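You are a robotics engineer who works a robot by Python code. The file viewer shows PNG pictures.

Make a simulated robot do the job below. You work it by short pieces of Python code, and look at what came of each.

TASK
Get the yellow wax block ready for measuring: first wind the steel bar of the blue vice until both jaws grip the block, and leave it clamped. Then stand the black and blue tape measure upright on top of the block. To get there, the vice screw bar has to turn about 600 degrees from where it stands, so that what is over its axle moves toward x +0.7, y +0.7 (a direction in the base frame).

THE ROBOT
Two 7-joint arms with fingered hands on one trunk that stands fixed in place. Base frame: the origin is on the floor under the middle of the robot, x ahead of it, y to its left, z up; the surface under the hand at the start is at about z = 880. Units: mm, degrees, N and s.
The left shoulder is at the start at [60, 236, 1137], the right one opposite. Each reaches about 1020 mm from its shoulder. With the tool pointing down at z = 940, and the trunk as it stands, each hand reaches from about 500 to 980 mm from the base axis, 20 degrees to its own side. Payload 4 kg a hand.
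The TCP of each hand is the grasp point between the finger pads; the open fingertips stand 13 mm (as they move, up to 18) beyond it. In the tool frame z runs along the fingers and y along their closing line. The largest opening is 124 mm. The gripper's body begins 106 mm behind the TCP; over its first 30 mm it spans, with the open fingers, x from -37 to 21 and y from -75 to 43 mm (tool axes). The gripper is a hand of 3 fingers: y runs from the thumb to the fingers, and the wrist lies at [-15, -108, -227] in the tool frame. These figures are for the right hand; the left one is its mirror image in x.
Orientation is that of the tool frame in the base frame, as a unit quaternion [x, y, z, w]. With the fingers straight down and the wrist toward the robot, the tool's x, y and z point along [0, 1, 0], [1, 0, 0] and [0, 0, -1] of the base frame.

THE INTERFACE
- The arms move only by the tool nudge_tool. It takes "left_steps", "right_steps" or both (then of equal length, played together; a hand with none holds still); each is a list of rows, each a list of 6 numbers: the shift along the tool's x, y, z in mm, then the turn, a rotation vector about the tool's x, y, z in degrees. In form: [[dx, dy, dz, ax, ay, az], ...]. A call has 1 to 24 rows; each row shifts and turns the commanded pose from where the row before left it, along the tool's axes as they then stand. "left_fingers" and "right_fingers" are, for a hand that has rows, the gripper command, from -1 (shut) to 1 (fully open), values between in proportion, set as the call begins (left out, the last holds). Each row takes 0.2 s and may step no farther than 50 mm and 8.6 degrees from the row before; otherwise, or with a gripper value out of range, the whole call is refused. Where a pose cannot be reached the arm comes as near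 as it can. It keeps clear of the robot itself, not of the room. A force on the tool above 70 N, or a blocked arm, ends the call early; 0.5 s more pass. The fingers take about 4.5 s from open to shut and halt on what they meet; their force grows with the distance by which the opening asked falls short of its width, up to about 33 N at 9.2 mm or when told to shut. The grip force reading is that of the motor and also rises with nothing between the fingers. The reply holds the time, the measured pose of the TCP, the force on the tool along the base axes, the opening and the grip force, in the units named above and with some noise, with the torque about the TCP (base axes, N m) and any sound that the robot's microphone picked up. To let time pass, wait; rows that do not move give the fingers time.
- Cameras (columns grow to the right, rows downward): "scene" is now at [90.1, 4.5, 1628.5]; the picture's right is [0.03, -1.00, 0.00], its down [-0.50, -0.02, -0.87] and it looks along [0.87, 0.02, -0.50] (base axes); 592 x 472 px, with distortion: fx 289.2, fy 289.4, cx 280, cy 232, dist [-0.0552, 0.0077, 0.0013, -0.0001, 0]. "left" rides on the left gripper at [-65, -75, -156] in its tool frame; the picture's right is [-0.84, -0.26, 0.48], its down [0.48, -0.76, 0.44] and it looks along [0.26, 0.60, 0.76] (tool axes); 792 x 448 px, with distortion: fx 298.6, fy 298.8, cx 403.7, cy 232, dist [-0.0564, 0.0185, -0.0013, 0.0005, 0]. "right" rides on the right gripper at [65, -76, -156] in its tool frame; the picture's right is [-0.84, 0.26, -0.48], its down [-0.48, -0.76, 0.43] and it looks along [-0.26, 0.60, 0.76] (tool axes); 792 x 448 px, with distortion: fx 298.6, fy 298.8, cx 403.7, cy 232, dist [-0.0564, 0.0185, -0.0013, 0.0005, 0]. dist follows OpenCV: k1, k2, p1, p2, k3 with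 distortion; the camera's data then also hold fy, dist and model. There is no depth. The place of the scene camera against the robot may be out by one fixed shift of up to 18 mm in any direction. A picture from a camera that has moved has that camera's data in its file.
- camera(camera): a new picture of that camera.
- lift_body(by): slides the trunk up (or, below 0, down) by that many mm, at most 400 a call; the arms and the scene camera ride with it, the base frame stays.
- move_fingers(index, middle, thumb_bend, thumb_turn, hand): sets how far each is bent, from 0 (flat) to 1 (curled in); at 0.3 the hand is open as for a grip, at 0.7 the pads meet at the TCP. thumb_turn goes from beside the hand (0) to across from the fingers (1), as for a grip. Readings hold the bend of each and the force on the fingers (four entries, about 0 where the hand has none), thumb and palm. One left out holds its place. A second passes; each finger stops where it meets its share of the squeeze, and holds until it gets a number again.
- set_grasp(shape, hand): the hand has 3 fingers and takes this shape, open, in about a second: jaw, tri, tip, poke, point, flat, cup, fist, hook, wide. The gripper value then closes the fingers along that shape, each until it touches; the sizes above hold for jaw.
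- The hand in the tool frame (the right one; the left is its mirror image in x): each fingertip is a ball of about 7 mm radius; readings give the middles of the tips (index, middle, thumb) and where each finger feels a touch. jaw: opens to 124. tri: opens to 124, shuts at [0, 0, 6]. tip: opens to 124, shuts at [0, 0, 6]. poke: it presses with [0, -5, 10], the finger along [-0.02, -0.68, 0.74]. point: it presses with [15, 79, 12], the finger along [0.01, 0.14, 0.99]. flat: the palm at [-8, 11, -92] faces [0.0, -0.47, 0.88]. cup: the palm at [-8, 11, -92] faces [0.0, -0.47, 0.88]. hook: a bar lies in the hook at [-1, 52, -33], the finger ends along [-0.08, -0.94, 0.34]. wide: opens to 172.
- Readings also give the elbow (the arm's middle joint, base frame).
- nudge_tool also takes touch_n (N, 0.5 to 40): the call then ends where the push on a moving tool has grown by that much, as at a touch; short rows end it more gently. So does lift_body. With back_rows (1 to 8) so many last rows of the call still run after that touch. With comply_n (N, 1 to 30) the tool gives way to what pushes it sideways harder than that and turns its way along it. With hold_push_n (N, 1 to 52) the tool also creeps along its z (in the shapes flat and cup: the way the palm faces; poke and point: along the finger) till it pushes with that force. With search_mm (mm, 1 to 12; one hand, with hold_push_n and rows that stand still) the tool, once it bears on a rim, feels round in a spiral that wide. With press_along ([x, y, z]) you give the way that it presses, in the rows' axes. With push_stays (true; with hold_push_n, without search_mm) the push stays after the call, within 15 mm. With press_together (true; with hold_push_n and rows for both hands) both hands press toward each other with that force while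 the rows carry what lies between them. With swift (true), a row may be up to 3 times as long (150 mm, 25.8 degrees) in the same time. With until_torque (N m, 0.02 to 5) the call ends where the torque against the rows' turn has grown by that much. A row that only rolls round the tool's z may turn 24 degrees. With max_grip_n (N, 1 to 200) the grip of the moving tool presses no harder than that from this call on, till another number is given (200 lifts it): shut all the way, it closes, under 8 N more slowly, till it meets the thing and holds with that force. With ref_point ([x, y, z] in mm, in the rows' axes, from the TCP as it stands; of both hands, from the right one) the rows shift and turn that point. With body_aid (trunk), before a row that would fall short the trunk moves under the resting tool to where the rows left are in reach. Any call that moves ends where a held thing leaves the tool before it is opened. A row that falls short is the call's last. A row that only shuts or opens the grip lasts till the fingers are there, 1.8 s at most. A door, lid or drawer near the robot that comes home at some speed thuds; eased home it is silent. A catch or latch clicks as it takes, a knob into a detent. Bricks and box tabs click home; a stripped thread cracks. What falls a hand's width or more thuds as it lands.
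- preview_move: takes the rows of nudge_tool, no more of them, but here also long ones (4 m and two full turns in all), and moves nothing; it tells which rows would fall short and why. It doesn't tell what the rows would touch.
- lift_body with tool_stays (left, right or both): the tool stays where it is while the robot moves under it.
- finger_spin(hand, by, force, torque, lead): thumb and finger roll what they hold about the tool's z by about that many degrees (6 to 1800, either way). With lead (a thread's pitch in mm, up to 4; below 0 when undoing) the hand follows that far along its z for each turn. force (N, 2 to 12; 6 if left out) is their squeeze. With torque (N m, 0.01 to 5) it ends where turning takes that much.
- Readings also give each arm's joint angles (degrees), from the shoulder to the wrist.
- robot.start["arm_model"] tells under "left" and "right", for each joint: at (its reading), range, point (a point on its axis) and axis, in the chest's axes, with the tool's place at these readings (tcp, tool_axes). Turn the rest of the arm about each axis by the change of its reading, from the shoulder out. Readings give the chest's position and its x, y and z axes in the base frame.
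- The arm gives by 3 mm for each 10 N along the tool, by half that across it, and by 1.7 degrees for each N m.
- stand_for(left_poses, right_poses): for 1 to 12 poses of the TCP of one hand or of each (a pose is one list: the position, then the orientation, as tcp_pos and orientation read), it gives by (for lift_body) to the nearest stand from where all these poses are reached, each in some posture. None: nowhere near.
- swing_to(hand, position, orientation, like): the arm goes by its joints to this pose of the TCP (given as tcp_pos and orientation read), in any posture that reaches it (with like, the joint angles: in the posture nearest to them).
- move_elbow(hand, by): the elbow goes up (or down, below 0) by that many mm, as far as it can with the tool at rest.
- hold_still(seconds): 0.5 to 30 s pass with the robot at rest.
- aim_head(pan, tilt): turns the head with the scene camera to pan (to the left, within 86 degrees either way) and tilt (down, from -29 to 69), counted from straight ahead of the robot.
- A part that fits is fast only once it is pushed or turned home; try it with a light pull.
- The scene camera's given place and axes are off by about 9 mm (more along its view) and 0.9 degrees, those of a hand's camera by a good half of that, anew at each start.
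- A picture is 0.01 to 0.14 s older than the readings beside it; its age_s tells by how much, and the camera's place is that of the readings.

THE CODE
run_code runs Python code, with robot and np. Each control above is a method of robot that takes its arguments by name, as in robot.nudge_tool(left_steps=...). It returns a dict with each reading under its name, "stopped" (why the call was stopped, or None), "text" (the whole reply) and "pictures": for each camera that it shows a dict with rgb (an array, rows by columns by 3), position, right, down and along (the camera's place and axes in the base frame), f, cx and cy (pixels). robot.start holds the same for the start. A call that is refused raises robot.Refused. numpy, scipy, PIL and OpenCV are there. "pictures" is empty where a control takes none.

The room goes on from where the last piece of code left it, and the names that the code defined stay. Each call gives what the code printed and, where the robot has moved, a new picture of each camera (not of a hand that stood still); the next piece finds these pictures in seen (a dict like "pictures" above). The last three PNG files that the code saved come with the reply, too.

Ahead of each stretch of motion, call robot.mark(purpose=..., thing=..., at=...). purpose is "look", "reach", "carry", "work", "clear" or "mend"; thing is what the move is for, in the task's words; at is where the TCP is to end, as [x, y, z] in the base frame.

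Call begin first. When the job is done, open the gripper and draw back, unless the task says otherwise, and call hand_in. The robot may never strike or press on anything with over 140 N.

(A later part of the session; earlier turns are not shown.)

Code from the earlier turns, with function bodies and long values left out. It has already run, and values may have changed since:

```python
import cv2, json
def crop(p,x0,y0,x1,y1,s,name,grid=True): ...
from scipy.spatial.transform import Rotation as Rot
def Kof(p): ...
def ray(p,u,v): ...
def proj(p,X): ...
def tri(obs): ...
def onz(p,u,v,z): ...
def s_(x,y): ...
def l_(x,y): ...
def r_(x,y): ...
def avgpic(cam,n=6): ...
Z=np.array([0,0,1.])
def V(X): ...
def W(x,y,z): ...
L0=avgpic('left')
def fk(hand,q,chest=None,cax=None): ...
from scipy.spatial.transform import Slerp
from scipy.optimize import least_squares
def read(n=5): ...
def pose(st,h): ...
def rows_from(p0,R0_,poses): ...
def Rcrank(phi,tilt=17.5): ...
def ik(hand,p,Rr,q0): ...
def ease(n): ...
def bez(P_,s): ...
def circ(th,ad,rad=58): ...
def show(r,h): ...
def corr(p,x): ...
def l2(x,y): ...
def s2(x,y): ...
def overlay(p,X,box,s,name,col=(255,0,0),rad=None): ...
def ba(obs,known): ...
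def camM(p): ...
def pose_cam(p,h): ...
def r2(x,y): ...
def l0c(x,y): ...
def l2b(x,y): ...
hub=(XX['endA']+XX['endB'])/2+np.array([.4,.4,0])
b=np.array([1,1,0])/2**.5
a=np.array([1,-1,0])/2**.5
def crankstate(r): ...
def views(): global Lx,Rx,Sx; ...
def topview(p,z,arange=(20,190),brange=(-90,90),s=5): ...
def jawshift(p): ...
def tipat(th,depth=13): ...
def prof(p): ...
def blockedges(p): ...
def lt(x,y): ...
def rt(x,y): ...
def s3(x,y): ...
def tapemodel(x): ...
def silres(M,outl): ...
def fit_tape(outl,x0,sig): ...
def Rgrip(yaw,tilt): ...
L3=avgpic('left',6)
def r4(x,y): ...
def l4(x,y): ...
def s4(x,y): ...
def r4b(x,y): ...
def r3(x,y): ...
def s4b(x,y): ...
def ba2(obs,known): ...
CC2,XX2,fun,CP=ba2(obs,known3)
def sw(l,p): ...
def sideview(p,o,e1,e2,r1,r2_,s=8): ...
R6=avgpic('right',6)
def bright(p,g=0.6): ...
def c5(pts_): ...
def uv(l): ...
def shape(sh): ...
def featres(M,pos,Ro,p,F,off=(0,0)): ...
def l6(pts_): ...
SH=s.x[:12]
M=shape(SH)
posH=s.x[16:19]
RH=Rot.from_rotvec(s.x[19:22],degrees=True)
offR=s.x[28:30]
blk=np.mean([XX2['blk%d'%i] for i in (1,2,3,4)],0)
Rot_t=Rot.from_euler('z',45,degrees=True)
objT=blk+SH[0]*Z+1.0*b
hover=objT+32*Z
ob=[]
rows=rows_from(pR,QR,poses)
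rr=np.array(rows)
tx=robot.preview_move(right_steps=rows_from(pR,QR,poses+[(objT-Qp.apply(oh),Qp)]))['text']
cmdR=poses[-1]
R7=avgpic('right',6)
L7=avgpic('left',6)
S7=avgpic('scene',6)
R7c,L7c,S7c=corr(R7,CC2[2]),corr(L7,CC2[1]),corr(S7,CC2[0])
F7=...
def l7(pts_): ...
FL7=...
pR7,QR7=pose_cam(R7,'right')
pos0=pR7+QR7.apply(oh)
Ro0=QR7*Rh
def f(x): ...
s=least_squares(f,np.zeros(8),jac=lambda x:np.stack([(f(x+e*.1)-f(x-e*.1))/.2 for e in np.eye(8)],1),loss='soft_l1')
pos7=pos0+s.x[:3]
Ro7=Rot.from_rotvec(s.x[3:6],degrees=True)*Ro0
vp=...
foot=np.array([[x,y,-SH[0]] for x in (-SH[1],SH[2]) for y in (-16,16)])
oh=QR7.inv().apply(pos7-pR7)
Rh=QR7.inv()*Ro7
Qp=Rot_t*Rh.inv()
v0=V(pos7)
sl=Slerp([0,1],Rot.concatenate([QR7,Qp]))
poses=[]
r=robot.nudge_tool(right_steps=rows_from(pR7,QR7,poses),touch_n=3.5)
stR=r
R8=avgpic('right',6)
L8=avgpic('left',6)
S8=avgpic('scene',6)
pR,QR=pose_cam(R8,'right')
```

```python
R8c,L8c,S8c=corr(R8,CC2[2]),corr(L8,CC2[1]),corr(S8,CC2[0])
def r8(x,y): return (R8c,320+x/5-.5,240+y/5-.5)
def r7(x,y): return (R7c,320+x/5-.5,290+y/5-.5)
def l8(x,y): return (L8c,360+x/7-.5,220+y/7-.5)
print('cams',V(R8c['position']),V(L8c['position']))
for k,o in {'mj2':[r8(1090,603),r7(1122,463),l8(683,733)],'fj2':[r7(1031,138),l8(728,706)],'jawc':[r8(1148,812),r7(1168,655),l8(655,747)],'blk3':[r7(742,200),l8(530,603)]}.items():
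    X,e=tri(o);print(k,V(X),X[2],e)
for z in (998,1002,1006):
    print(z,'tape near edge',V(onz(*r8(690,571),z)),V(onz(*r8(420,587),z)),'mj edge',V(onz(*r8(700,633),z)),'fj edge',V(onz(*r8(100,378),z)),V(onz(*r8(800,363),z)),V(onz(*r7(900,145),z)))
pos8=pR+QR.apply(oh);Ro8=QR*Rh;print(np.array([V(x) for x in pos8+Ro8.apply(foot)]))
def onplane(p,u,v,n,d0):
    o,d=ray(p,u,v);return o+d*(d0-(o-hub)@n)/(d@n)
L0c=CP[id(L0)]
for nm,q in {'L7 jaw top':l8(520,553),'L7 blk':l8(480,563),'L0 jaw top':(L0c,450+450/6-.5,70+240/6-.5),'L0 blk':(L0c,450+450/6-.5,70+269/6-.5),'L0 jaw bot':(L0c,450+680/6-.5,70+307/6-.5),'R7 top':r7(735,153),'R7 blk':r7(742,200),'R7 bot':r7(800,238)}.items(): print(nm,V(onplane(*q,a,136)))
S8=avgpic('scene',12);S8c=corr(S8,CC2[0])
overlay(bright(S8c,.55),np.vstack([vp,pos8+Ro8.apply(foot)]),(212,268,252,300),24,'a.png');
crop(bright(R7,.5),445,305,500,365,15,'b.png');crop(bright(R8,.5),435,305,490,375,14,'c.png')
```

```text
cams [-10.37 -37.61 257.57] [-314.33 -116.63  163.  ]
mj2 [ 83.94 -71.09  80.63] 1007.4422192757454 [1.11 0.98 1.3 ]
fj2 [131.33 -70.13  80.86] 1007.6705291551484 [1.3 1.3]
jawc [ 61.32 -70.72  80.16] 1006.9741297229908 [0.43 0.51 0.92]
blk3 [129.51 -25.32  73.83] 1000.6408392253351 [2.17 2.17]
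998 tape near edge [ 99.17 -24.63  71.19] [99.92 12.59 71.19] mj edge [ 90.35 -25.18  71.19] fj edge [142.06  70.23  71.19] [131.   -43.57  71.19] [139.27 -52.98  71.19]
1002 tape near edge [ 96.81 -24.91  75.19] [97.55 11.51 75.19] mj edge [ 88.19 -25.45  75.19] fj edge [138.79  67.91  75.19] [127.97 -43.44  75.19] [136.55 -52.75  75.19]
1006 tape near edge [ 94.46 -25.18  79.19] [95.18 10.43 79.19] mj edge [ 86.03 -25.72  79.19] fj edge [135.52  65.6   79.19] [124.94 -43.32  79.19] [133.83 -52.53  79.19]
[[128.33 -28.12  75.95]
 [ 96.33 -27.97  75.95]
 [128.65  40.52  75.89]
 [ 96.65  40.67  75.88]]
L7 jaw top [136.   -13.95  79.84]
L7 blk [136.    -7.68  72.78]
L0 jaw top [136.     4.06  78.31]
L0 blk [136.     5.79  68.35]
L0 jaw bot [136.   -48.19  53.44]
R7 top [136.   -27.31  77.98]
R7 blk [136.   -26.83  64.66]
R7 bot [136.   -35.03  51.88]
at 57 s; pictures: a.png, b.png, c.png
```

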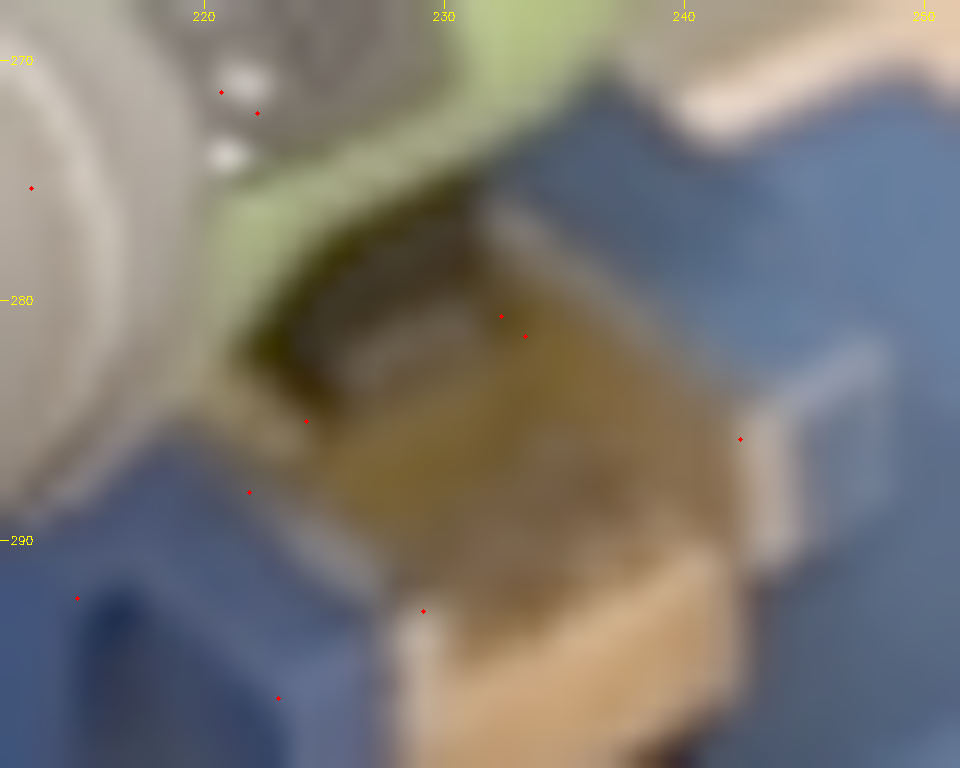

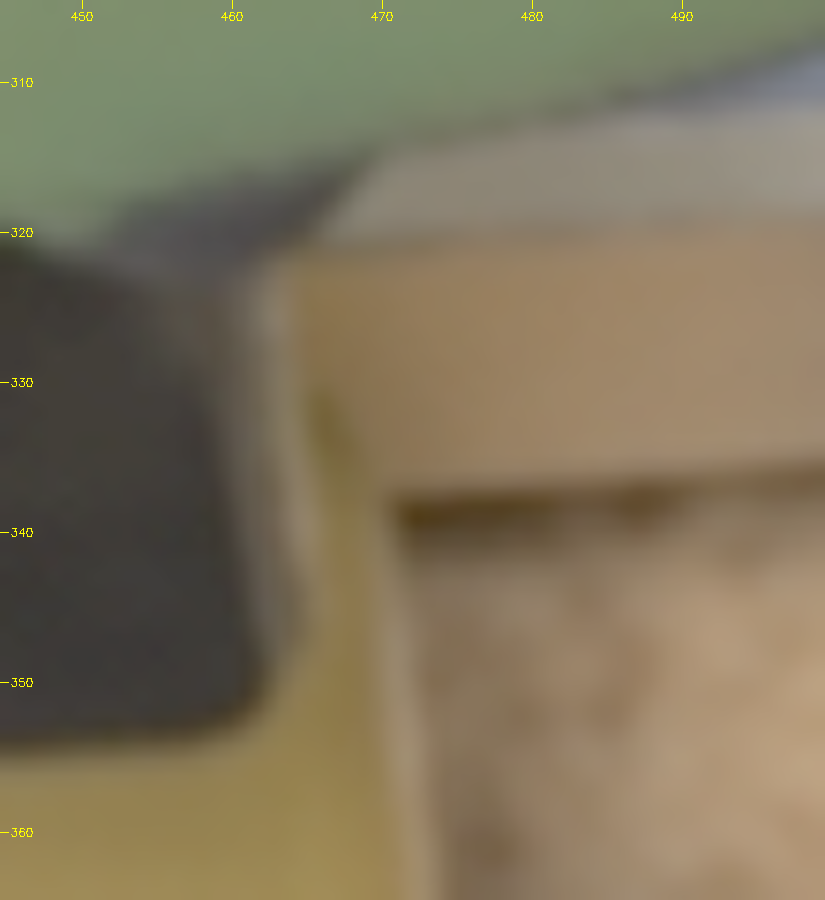

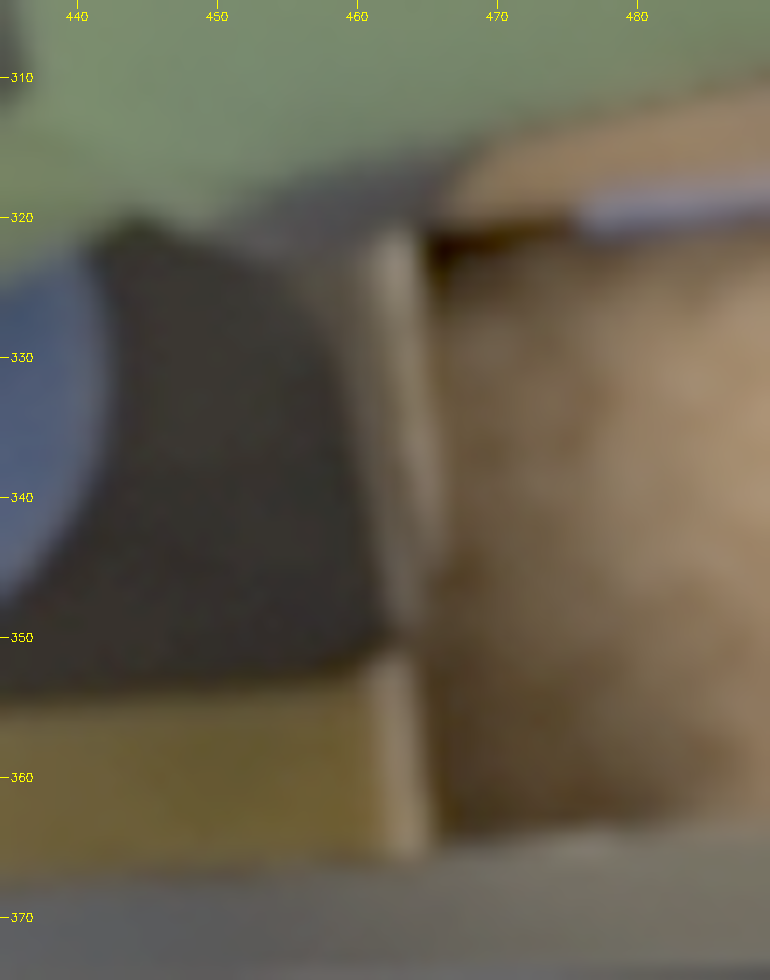

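```python
pR,QR=pose_cam(R8,'right')
robot.mark(purpose='carry',thing='black and blue tape measure',at=(pR-1.6*Z).tolist())
r=robot.nudge_tool(right_steps=rows_from(pR,QR,[(pR-d*Z,QR) for d in (0.8,1.6,1.6,1.6,1.6)]));show(r,'right');stR=r
if r['right_contact_force'][2]>-0.5:
    robot.mark(purpose='clear',thing='black and blue tape measure',at=list(map(float,r['right_tcp_pos'])))
    r=robot.nudge_tool(right_steps=[[0]*6]*3,right_fingers=0.25);show(r,'right');stR=r
R9=avgpic('right',6);L9=avgpic('left',6);S9=avgpic('scene',6)
crop(bright(R9),320,230,570,410,5,'a.png');crop(bright(L9,.8),360,220,490,360,7,'b.png');crop(bright(S9,.7),200,255,270,310,14,'c.png')
```

```text
t 58.0 stopped None
  tcp_pos [855.0, 213.7, 1037.1]
  orientation [0.873, 0.269, 0.407, -0.02]
  contact_force [-0.8, 1.3, 0.7]
  moment [-0.03, -0.01, -0.01]
  finger_gap 35.2
  bend [0.63, 0.62, 0.52, 1.0]
  finger forces [9.9, 5.9, 0.1, 0.1, 16.6, 0.1]
  fingertips [[7.5, 16.4, 6.0], [-8.9, 18.3, 5.4], [0.7, -31.7, 9.3]]
  joint angles [-59.1, 98.3, -81.1, 42.8, 11.0, 41.8, 122.7]
  elbow [292.3, 84.4, 1185.2]
  chest [1.9, 2.8, 1136.0]
t 60.4 stopped None
  tcp_pos [854.6, 215.1, 1037.6]
  orientation [0.873, 0.268, 0.407, -0.02]
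  contact_force [-0.2, 0.4, 0.5]
  moment [-0.01, 0.0, 0.02]
  finger_gap 78.6
  bend [0.45, 0.45, 0.44, 0.99]
  finger forces [0.0, 0.1, 0.0, 0.0, 0.0, 0.1]
  fingertips [[7.6, 45.7, 5.7], [-8.8, 46.4, 5.0], [0.7, -47.0, 4.6]]
  joint angles [-59.0, 98.4, -81.2, 42.6, 11.0, 41.9, 122.8]
  elbow [295.2, 82.3, 1187.5]
  chest [2.0, 2.7, 1136.0]
at 60 s; pictures: scene, right, a.png, b.png, c.png
```

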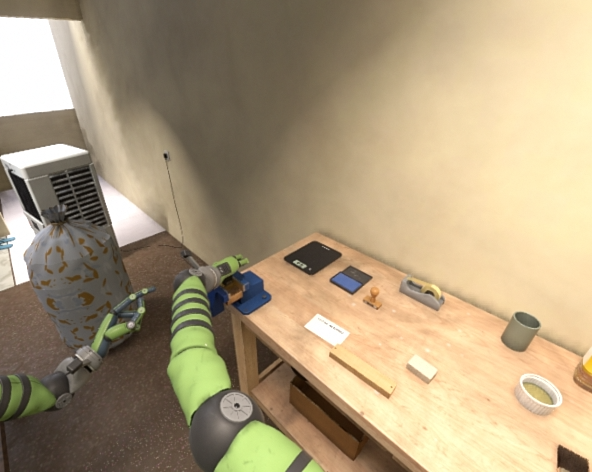

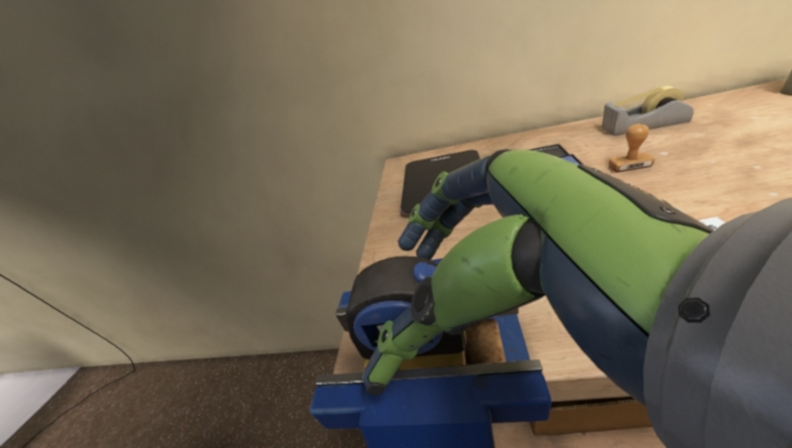

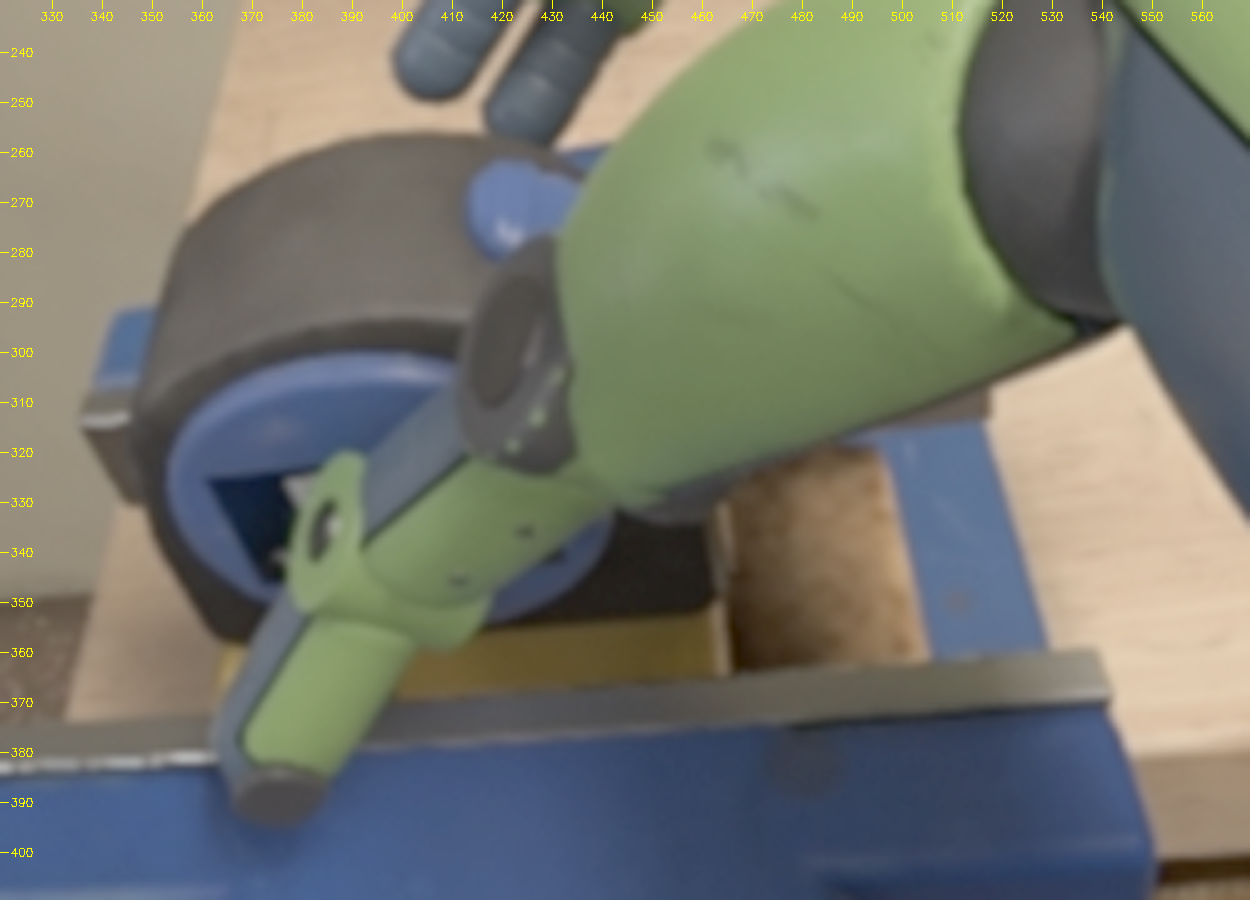

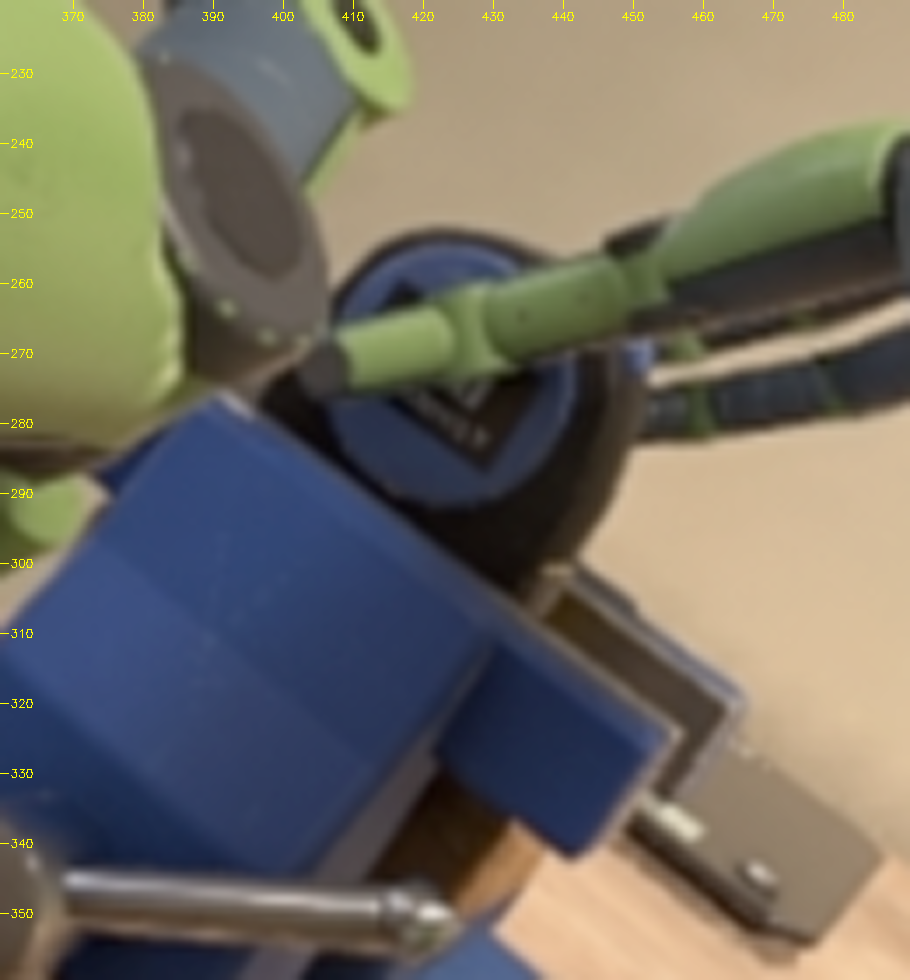

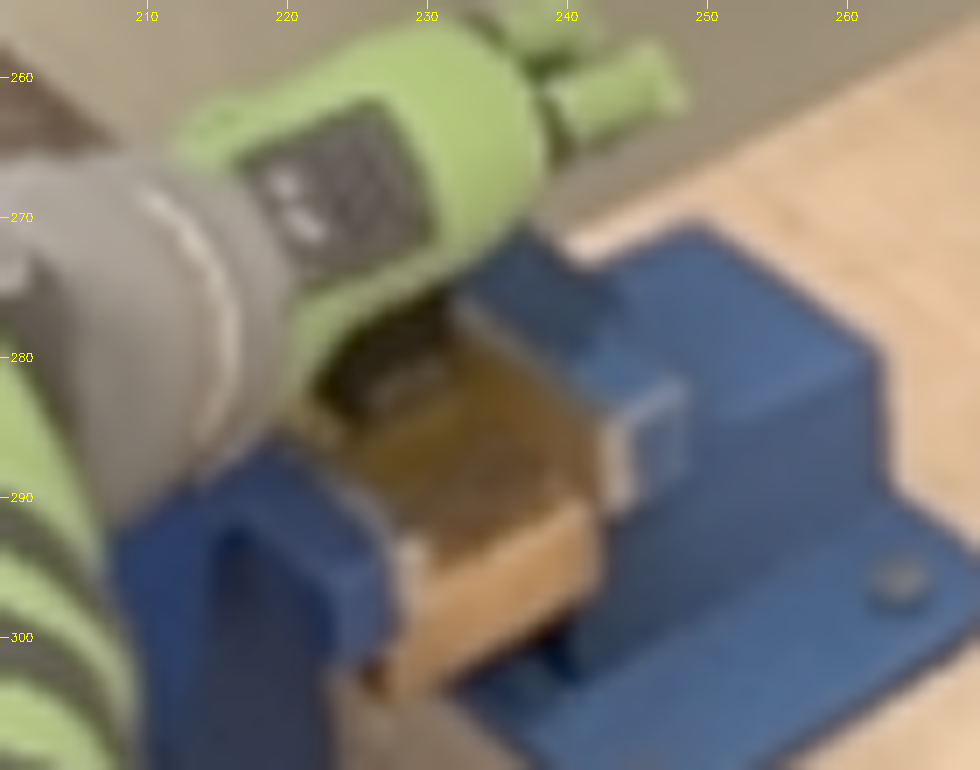

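```python
pR,QR=pose_cam(R9,'right')
end=pR-190*b+115*a+120*Z
poses=[(bez([pR,pR-70*b+75*Z,pR-130*b+115*Z,end],s),QR) for s in ease(13)]
print(np.array([V(x)-V(pR) for x,_ in poses]).round())
rows=rows_from(pR,QR,poses);tx=robot.preview_move(right_steps=rows)['text'];assert 'every row is in reach' in tx
robot.mark(purpose='clear',thing='black and blue tape measure',at=end.tolist())
r=robot.nudge_tool(right_steps=rows,right_fingers=1);show(r,'right');stR=r
RA=avgpic('right',6);LA=avgpic('left',6);SA=avgpic('scene',6)
u,v=proj(corr(RA,CC2[2]),W(100,0,80))[0].astype(int);print(u,v)
crop(bright(RA,.7),max(0,u-110),max(0,min(v,368)-90),u+110,min(448,v+80),5,'a.png');crop(bright(LA,.8),360,220,490,360,7,'b.png');crop(bright(SA,.8),180,245,280,325,11,'c.png')
```

```text
[[   0.   -4.    4.]
 [   0.  -13.   14.]
 [   0.  -28.   28.]
 [   1.  -46.   45.]
 [   4.  -66.   63.]
 [  10.  -88.   79.]
 [  20. -109.   93.]
 [  35. -130.  104.]
 [  53. -149.  111.]
 [  74. -166.  116.]
 [  94. -179.  119.]
 [ 109. -187.  120.]
 [ 115. -190.  120.]]
t 63.4 stopped None
  tcp_pos [800.4, -2.6, 1156.1]
  orientation [0.872, 0.27, 0.407, -0.017]
  contact_force [0.4, 0.3, 0.5]
  moment [-0.02, -0.03, 0.01]
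  finger_gap 116.8
  bend [0.3, 0.3, 0.35, 0.98]
  finger forces [0.0, 0.1, 0.1, 0.1, 0.1, 0.1]
  fingertips [[7.8, 67.7, 3.9], [-7.7, 67.6, 5.4], [-0.1, -68.8, 1.4]]
  joint angles [-71.6, 73.1, -77.8, 90.5, 7.4, 12.5, 101.3]
  elbow [218.6, 58.2, 1356.8]
  chest [1.7, 2.3, 1136.0]
187 600
at 65 s; pictures: scene, right, a.png, b.png, c.png
```

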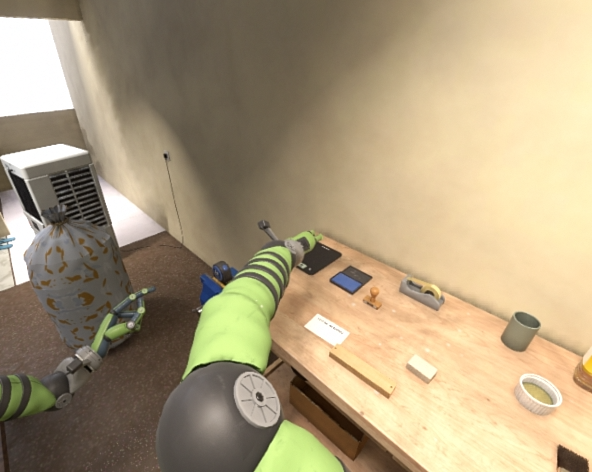

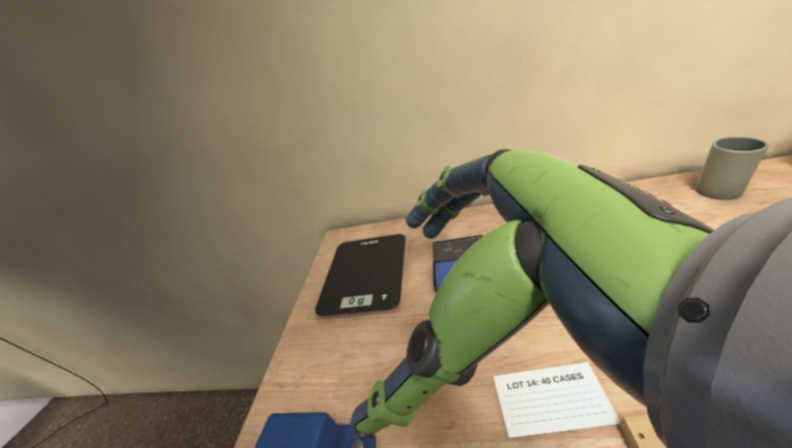

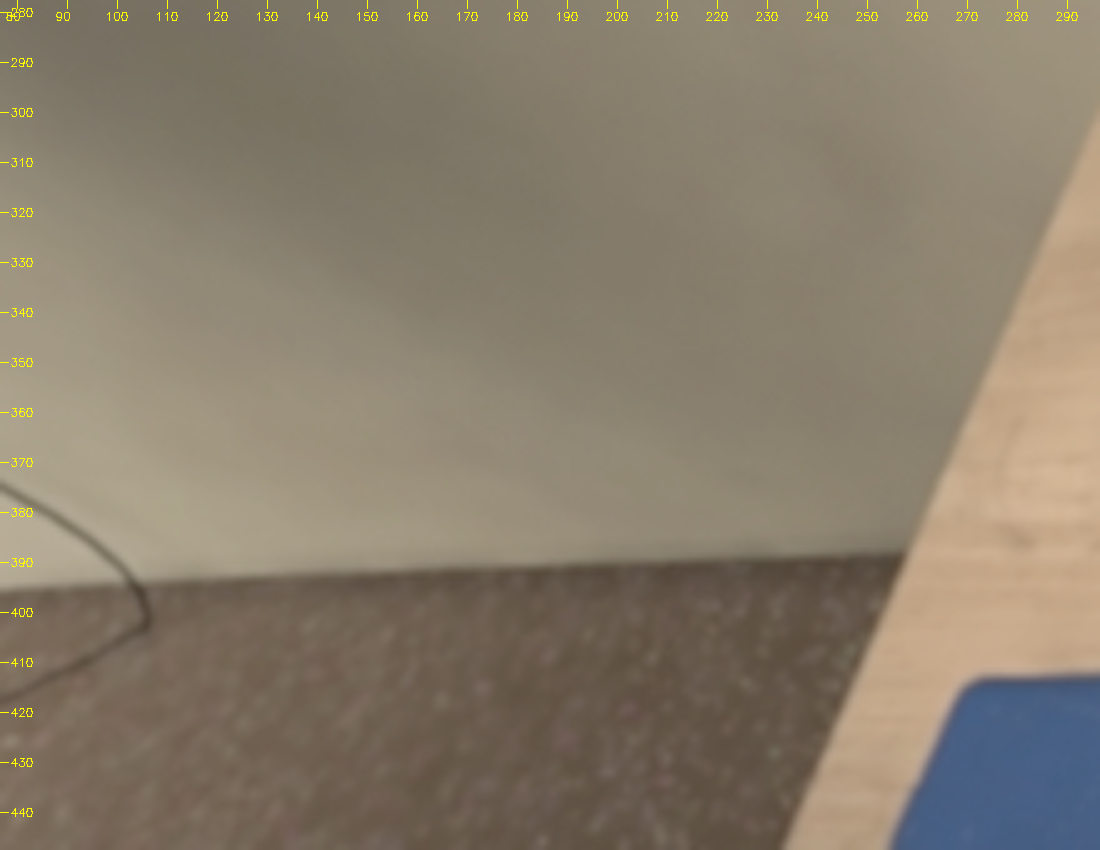

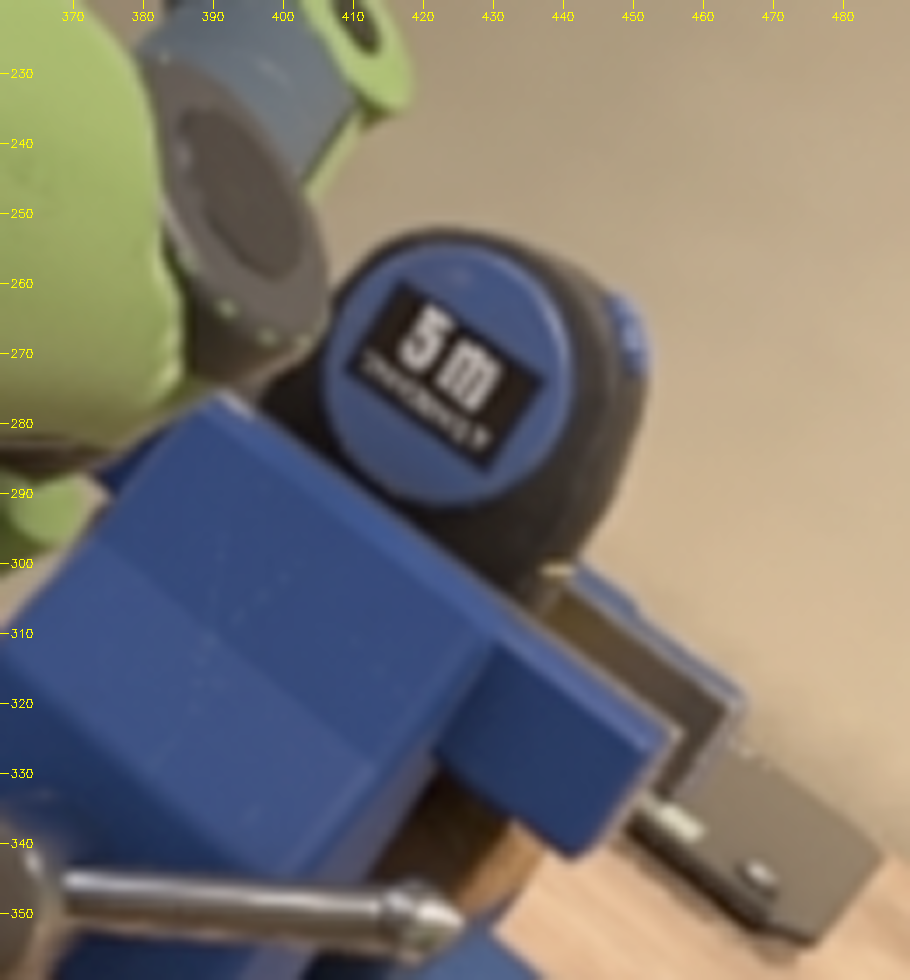

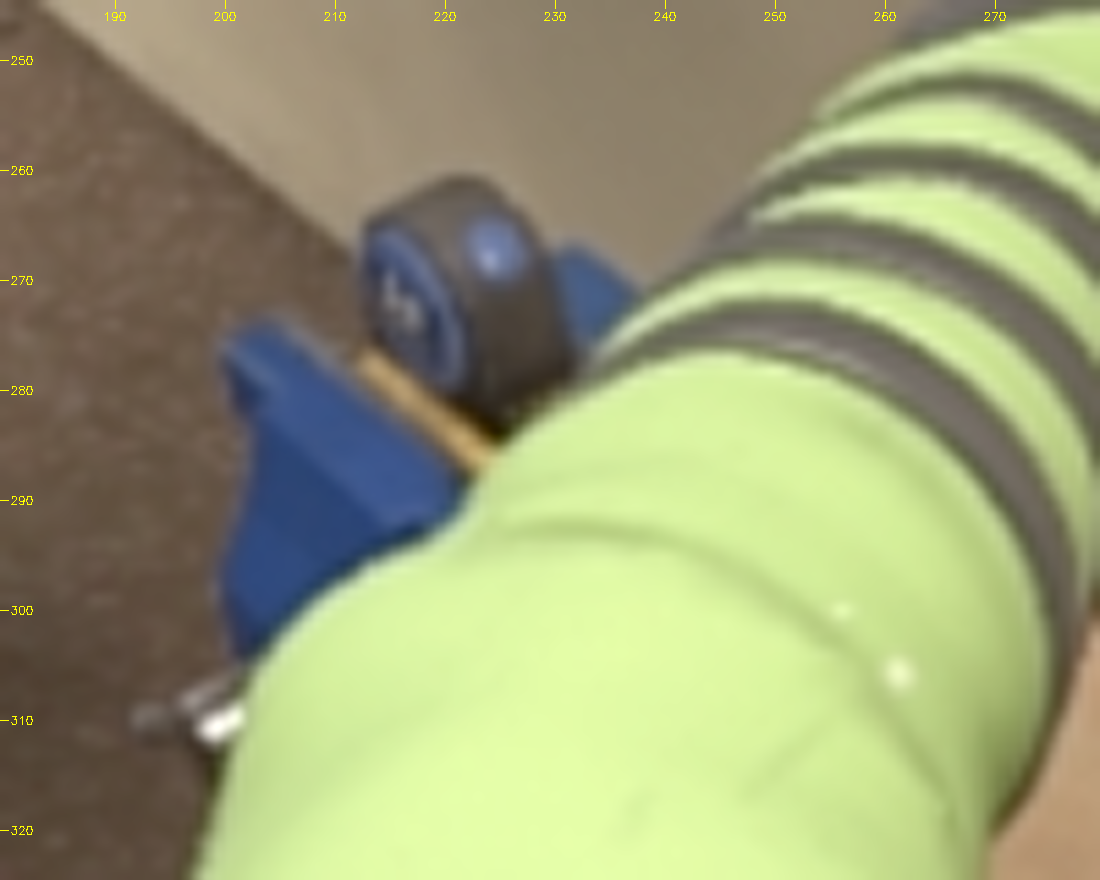

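```python
robot.mark(purpose='clear',thing='steel bar of the blue vice',at=list(map(float,stR['left_tcp_pos'])))
r=robot.set_grasp(shape='jaw',hand='left');show(r,'left')
for nm,(x0,y0,x1,y1) in {'endA':(300,335,335,352),'endB':(395,343,428,358),'jaw':(425,312,458,338)}.items():
    up_=lambda im:cv2.resize(im,None,fx=8,fy=8,interpolation=cv2.INTER_CUBIC)
    m=cv2.matchTemplate(up_(LA['rgb'][y0-4:y1+4,x0-4:x1+4]),up_(L3['rgb'][y0:y1,x0:x1]),cv2.TM_CCOEFF_NORMED);_,v,_,loc=cv2.minMaxLoc(m);print(nm,np.array(loc)/8-4,v)
R9c,LAc=corr(R9,CC2[2]),corr(LA,CC2[1])
c9=lambda P_:np.array([[320+x/5-.5,230+y/5-.5] for x,y in P_]);cA=lambda P_:np.array([[360+x/7-.5,220+y/7-.5] for x,y in P_])
F9=dict(sil=c9([(158,300),(183,228),(250,173),(340,138),(430,131),(520,143),(148,510),(180,580),(215,635),(450,630),(580,620),(690,613)]),disc=c9([(166,480),(195,405),(270,362),(360,350),(450,360),(195,550),(255,598),(510,620),(580,585),(612,520)]),lab={0:c9([(206,479)])[0],2:c9([(565,562)])[0]})
FA=dict(disc=cA([(322,380),(360,280),(440,241),(530,275),(575,375),(535,470),(440,508),(355,465)]),lab=dict(enumerate(cA([(401,279),(345,369),(487,474),(546,381)]))))
def f(x):
    pos=pos8+x[:3];Ro=Rot_t*Rot.from_rotvec(x[3:6],degrees=True)
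    return np.r_[featres(M,pos,Ro,R9c,F9,offR)/.5,featres(M,pos,Ro,LAc,FA,x[6:8])/.5,x[6:8]/1.5]
s=least_squares(f,np.zeros(8),jac=lambda x:np.stack([(f(x+e*.1)-f(x-e*.1))/.2 for e in np.eye(8)],1),loss='soft_l1');print(V(pos8+s.x[:3]),'roll,pitch,yaw',s.x[3:6],np.sqrt(np.mean(s.fun**2)))
```

```text
t 66.5 stopped None
  tcp_pos [627.2, 346.0, 1050.7]
  orientation [0.534, 0.538, -0.179, 0.628]
  contact_force [-0.3, -0.7, -0.6]
  moment [0.01, 0.03, -0.02]
  finger_gap 117.5
  bend [0.3, 0.33, 0.32, 0.98]
  finger forces [0.0, 0.1, 0.0, 0.0, 0.0, 0.0]
  fingertips [[-7.8, 68.8, 4.7], [9.1, 63.9, 5.4], [-0.9, -64.3, 2.2]]
  joint angles [69.5, 44.4, 39.3, 115.7, 98.7, 57.9, -116.5]
  elbow [187.2, 581.3, 1289.1]
  chest [1.7, 2.3, 1136.0]
endA [-0.12 -0.12] 0.9894641041755676
endB [0. 0.] 0.9945461750030518
jaw [-0.12  0.  ] 0.9956178665161133
[111.78   7.08 108.56] roll,pitch,yaw [ 0.01  0.64 -0.91] 0.8900794369485074
at 67 s; pictures: scene, left
```

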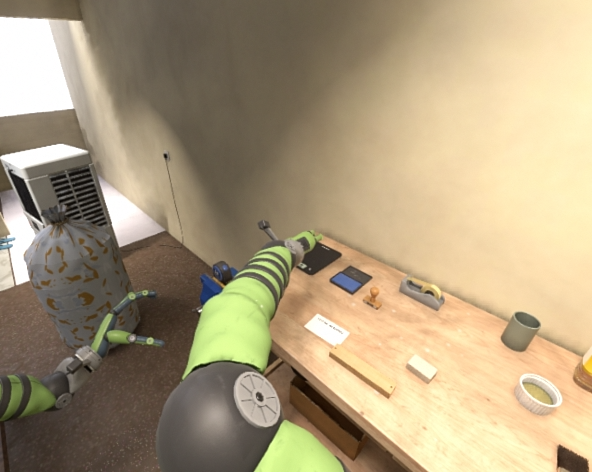

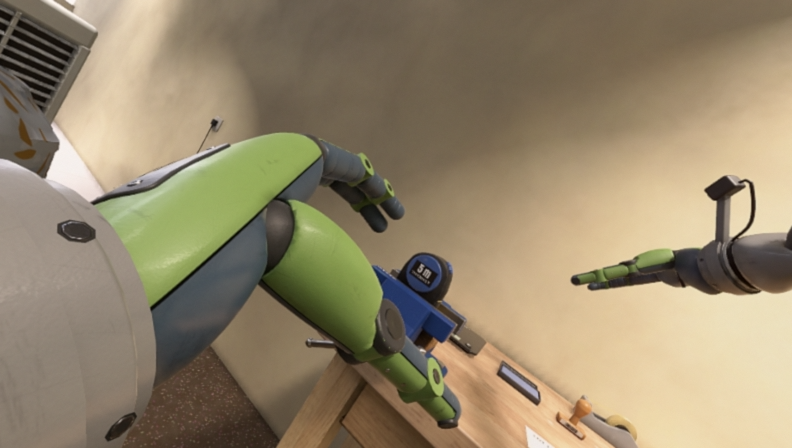

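Request:
hand_in()

```text
Handed in.
```

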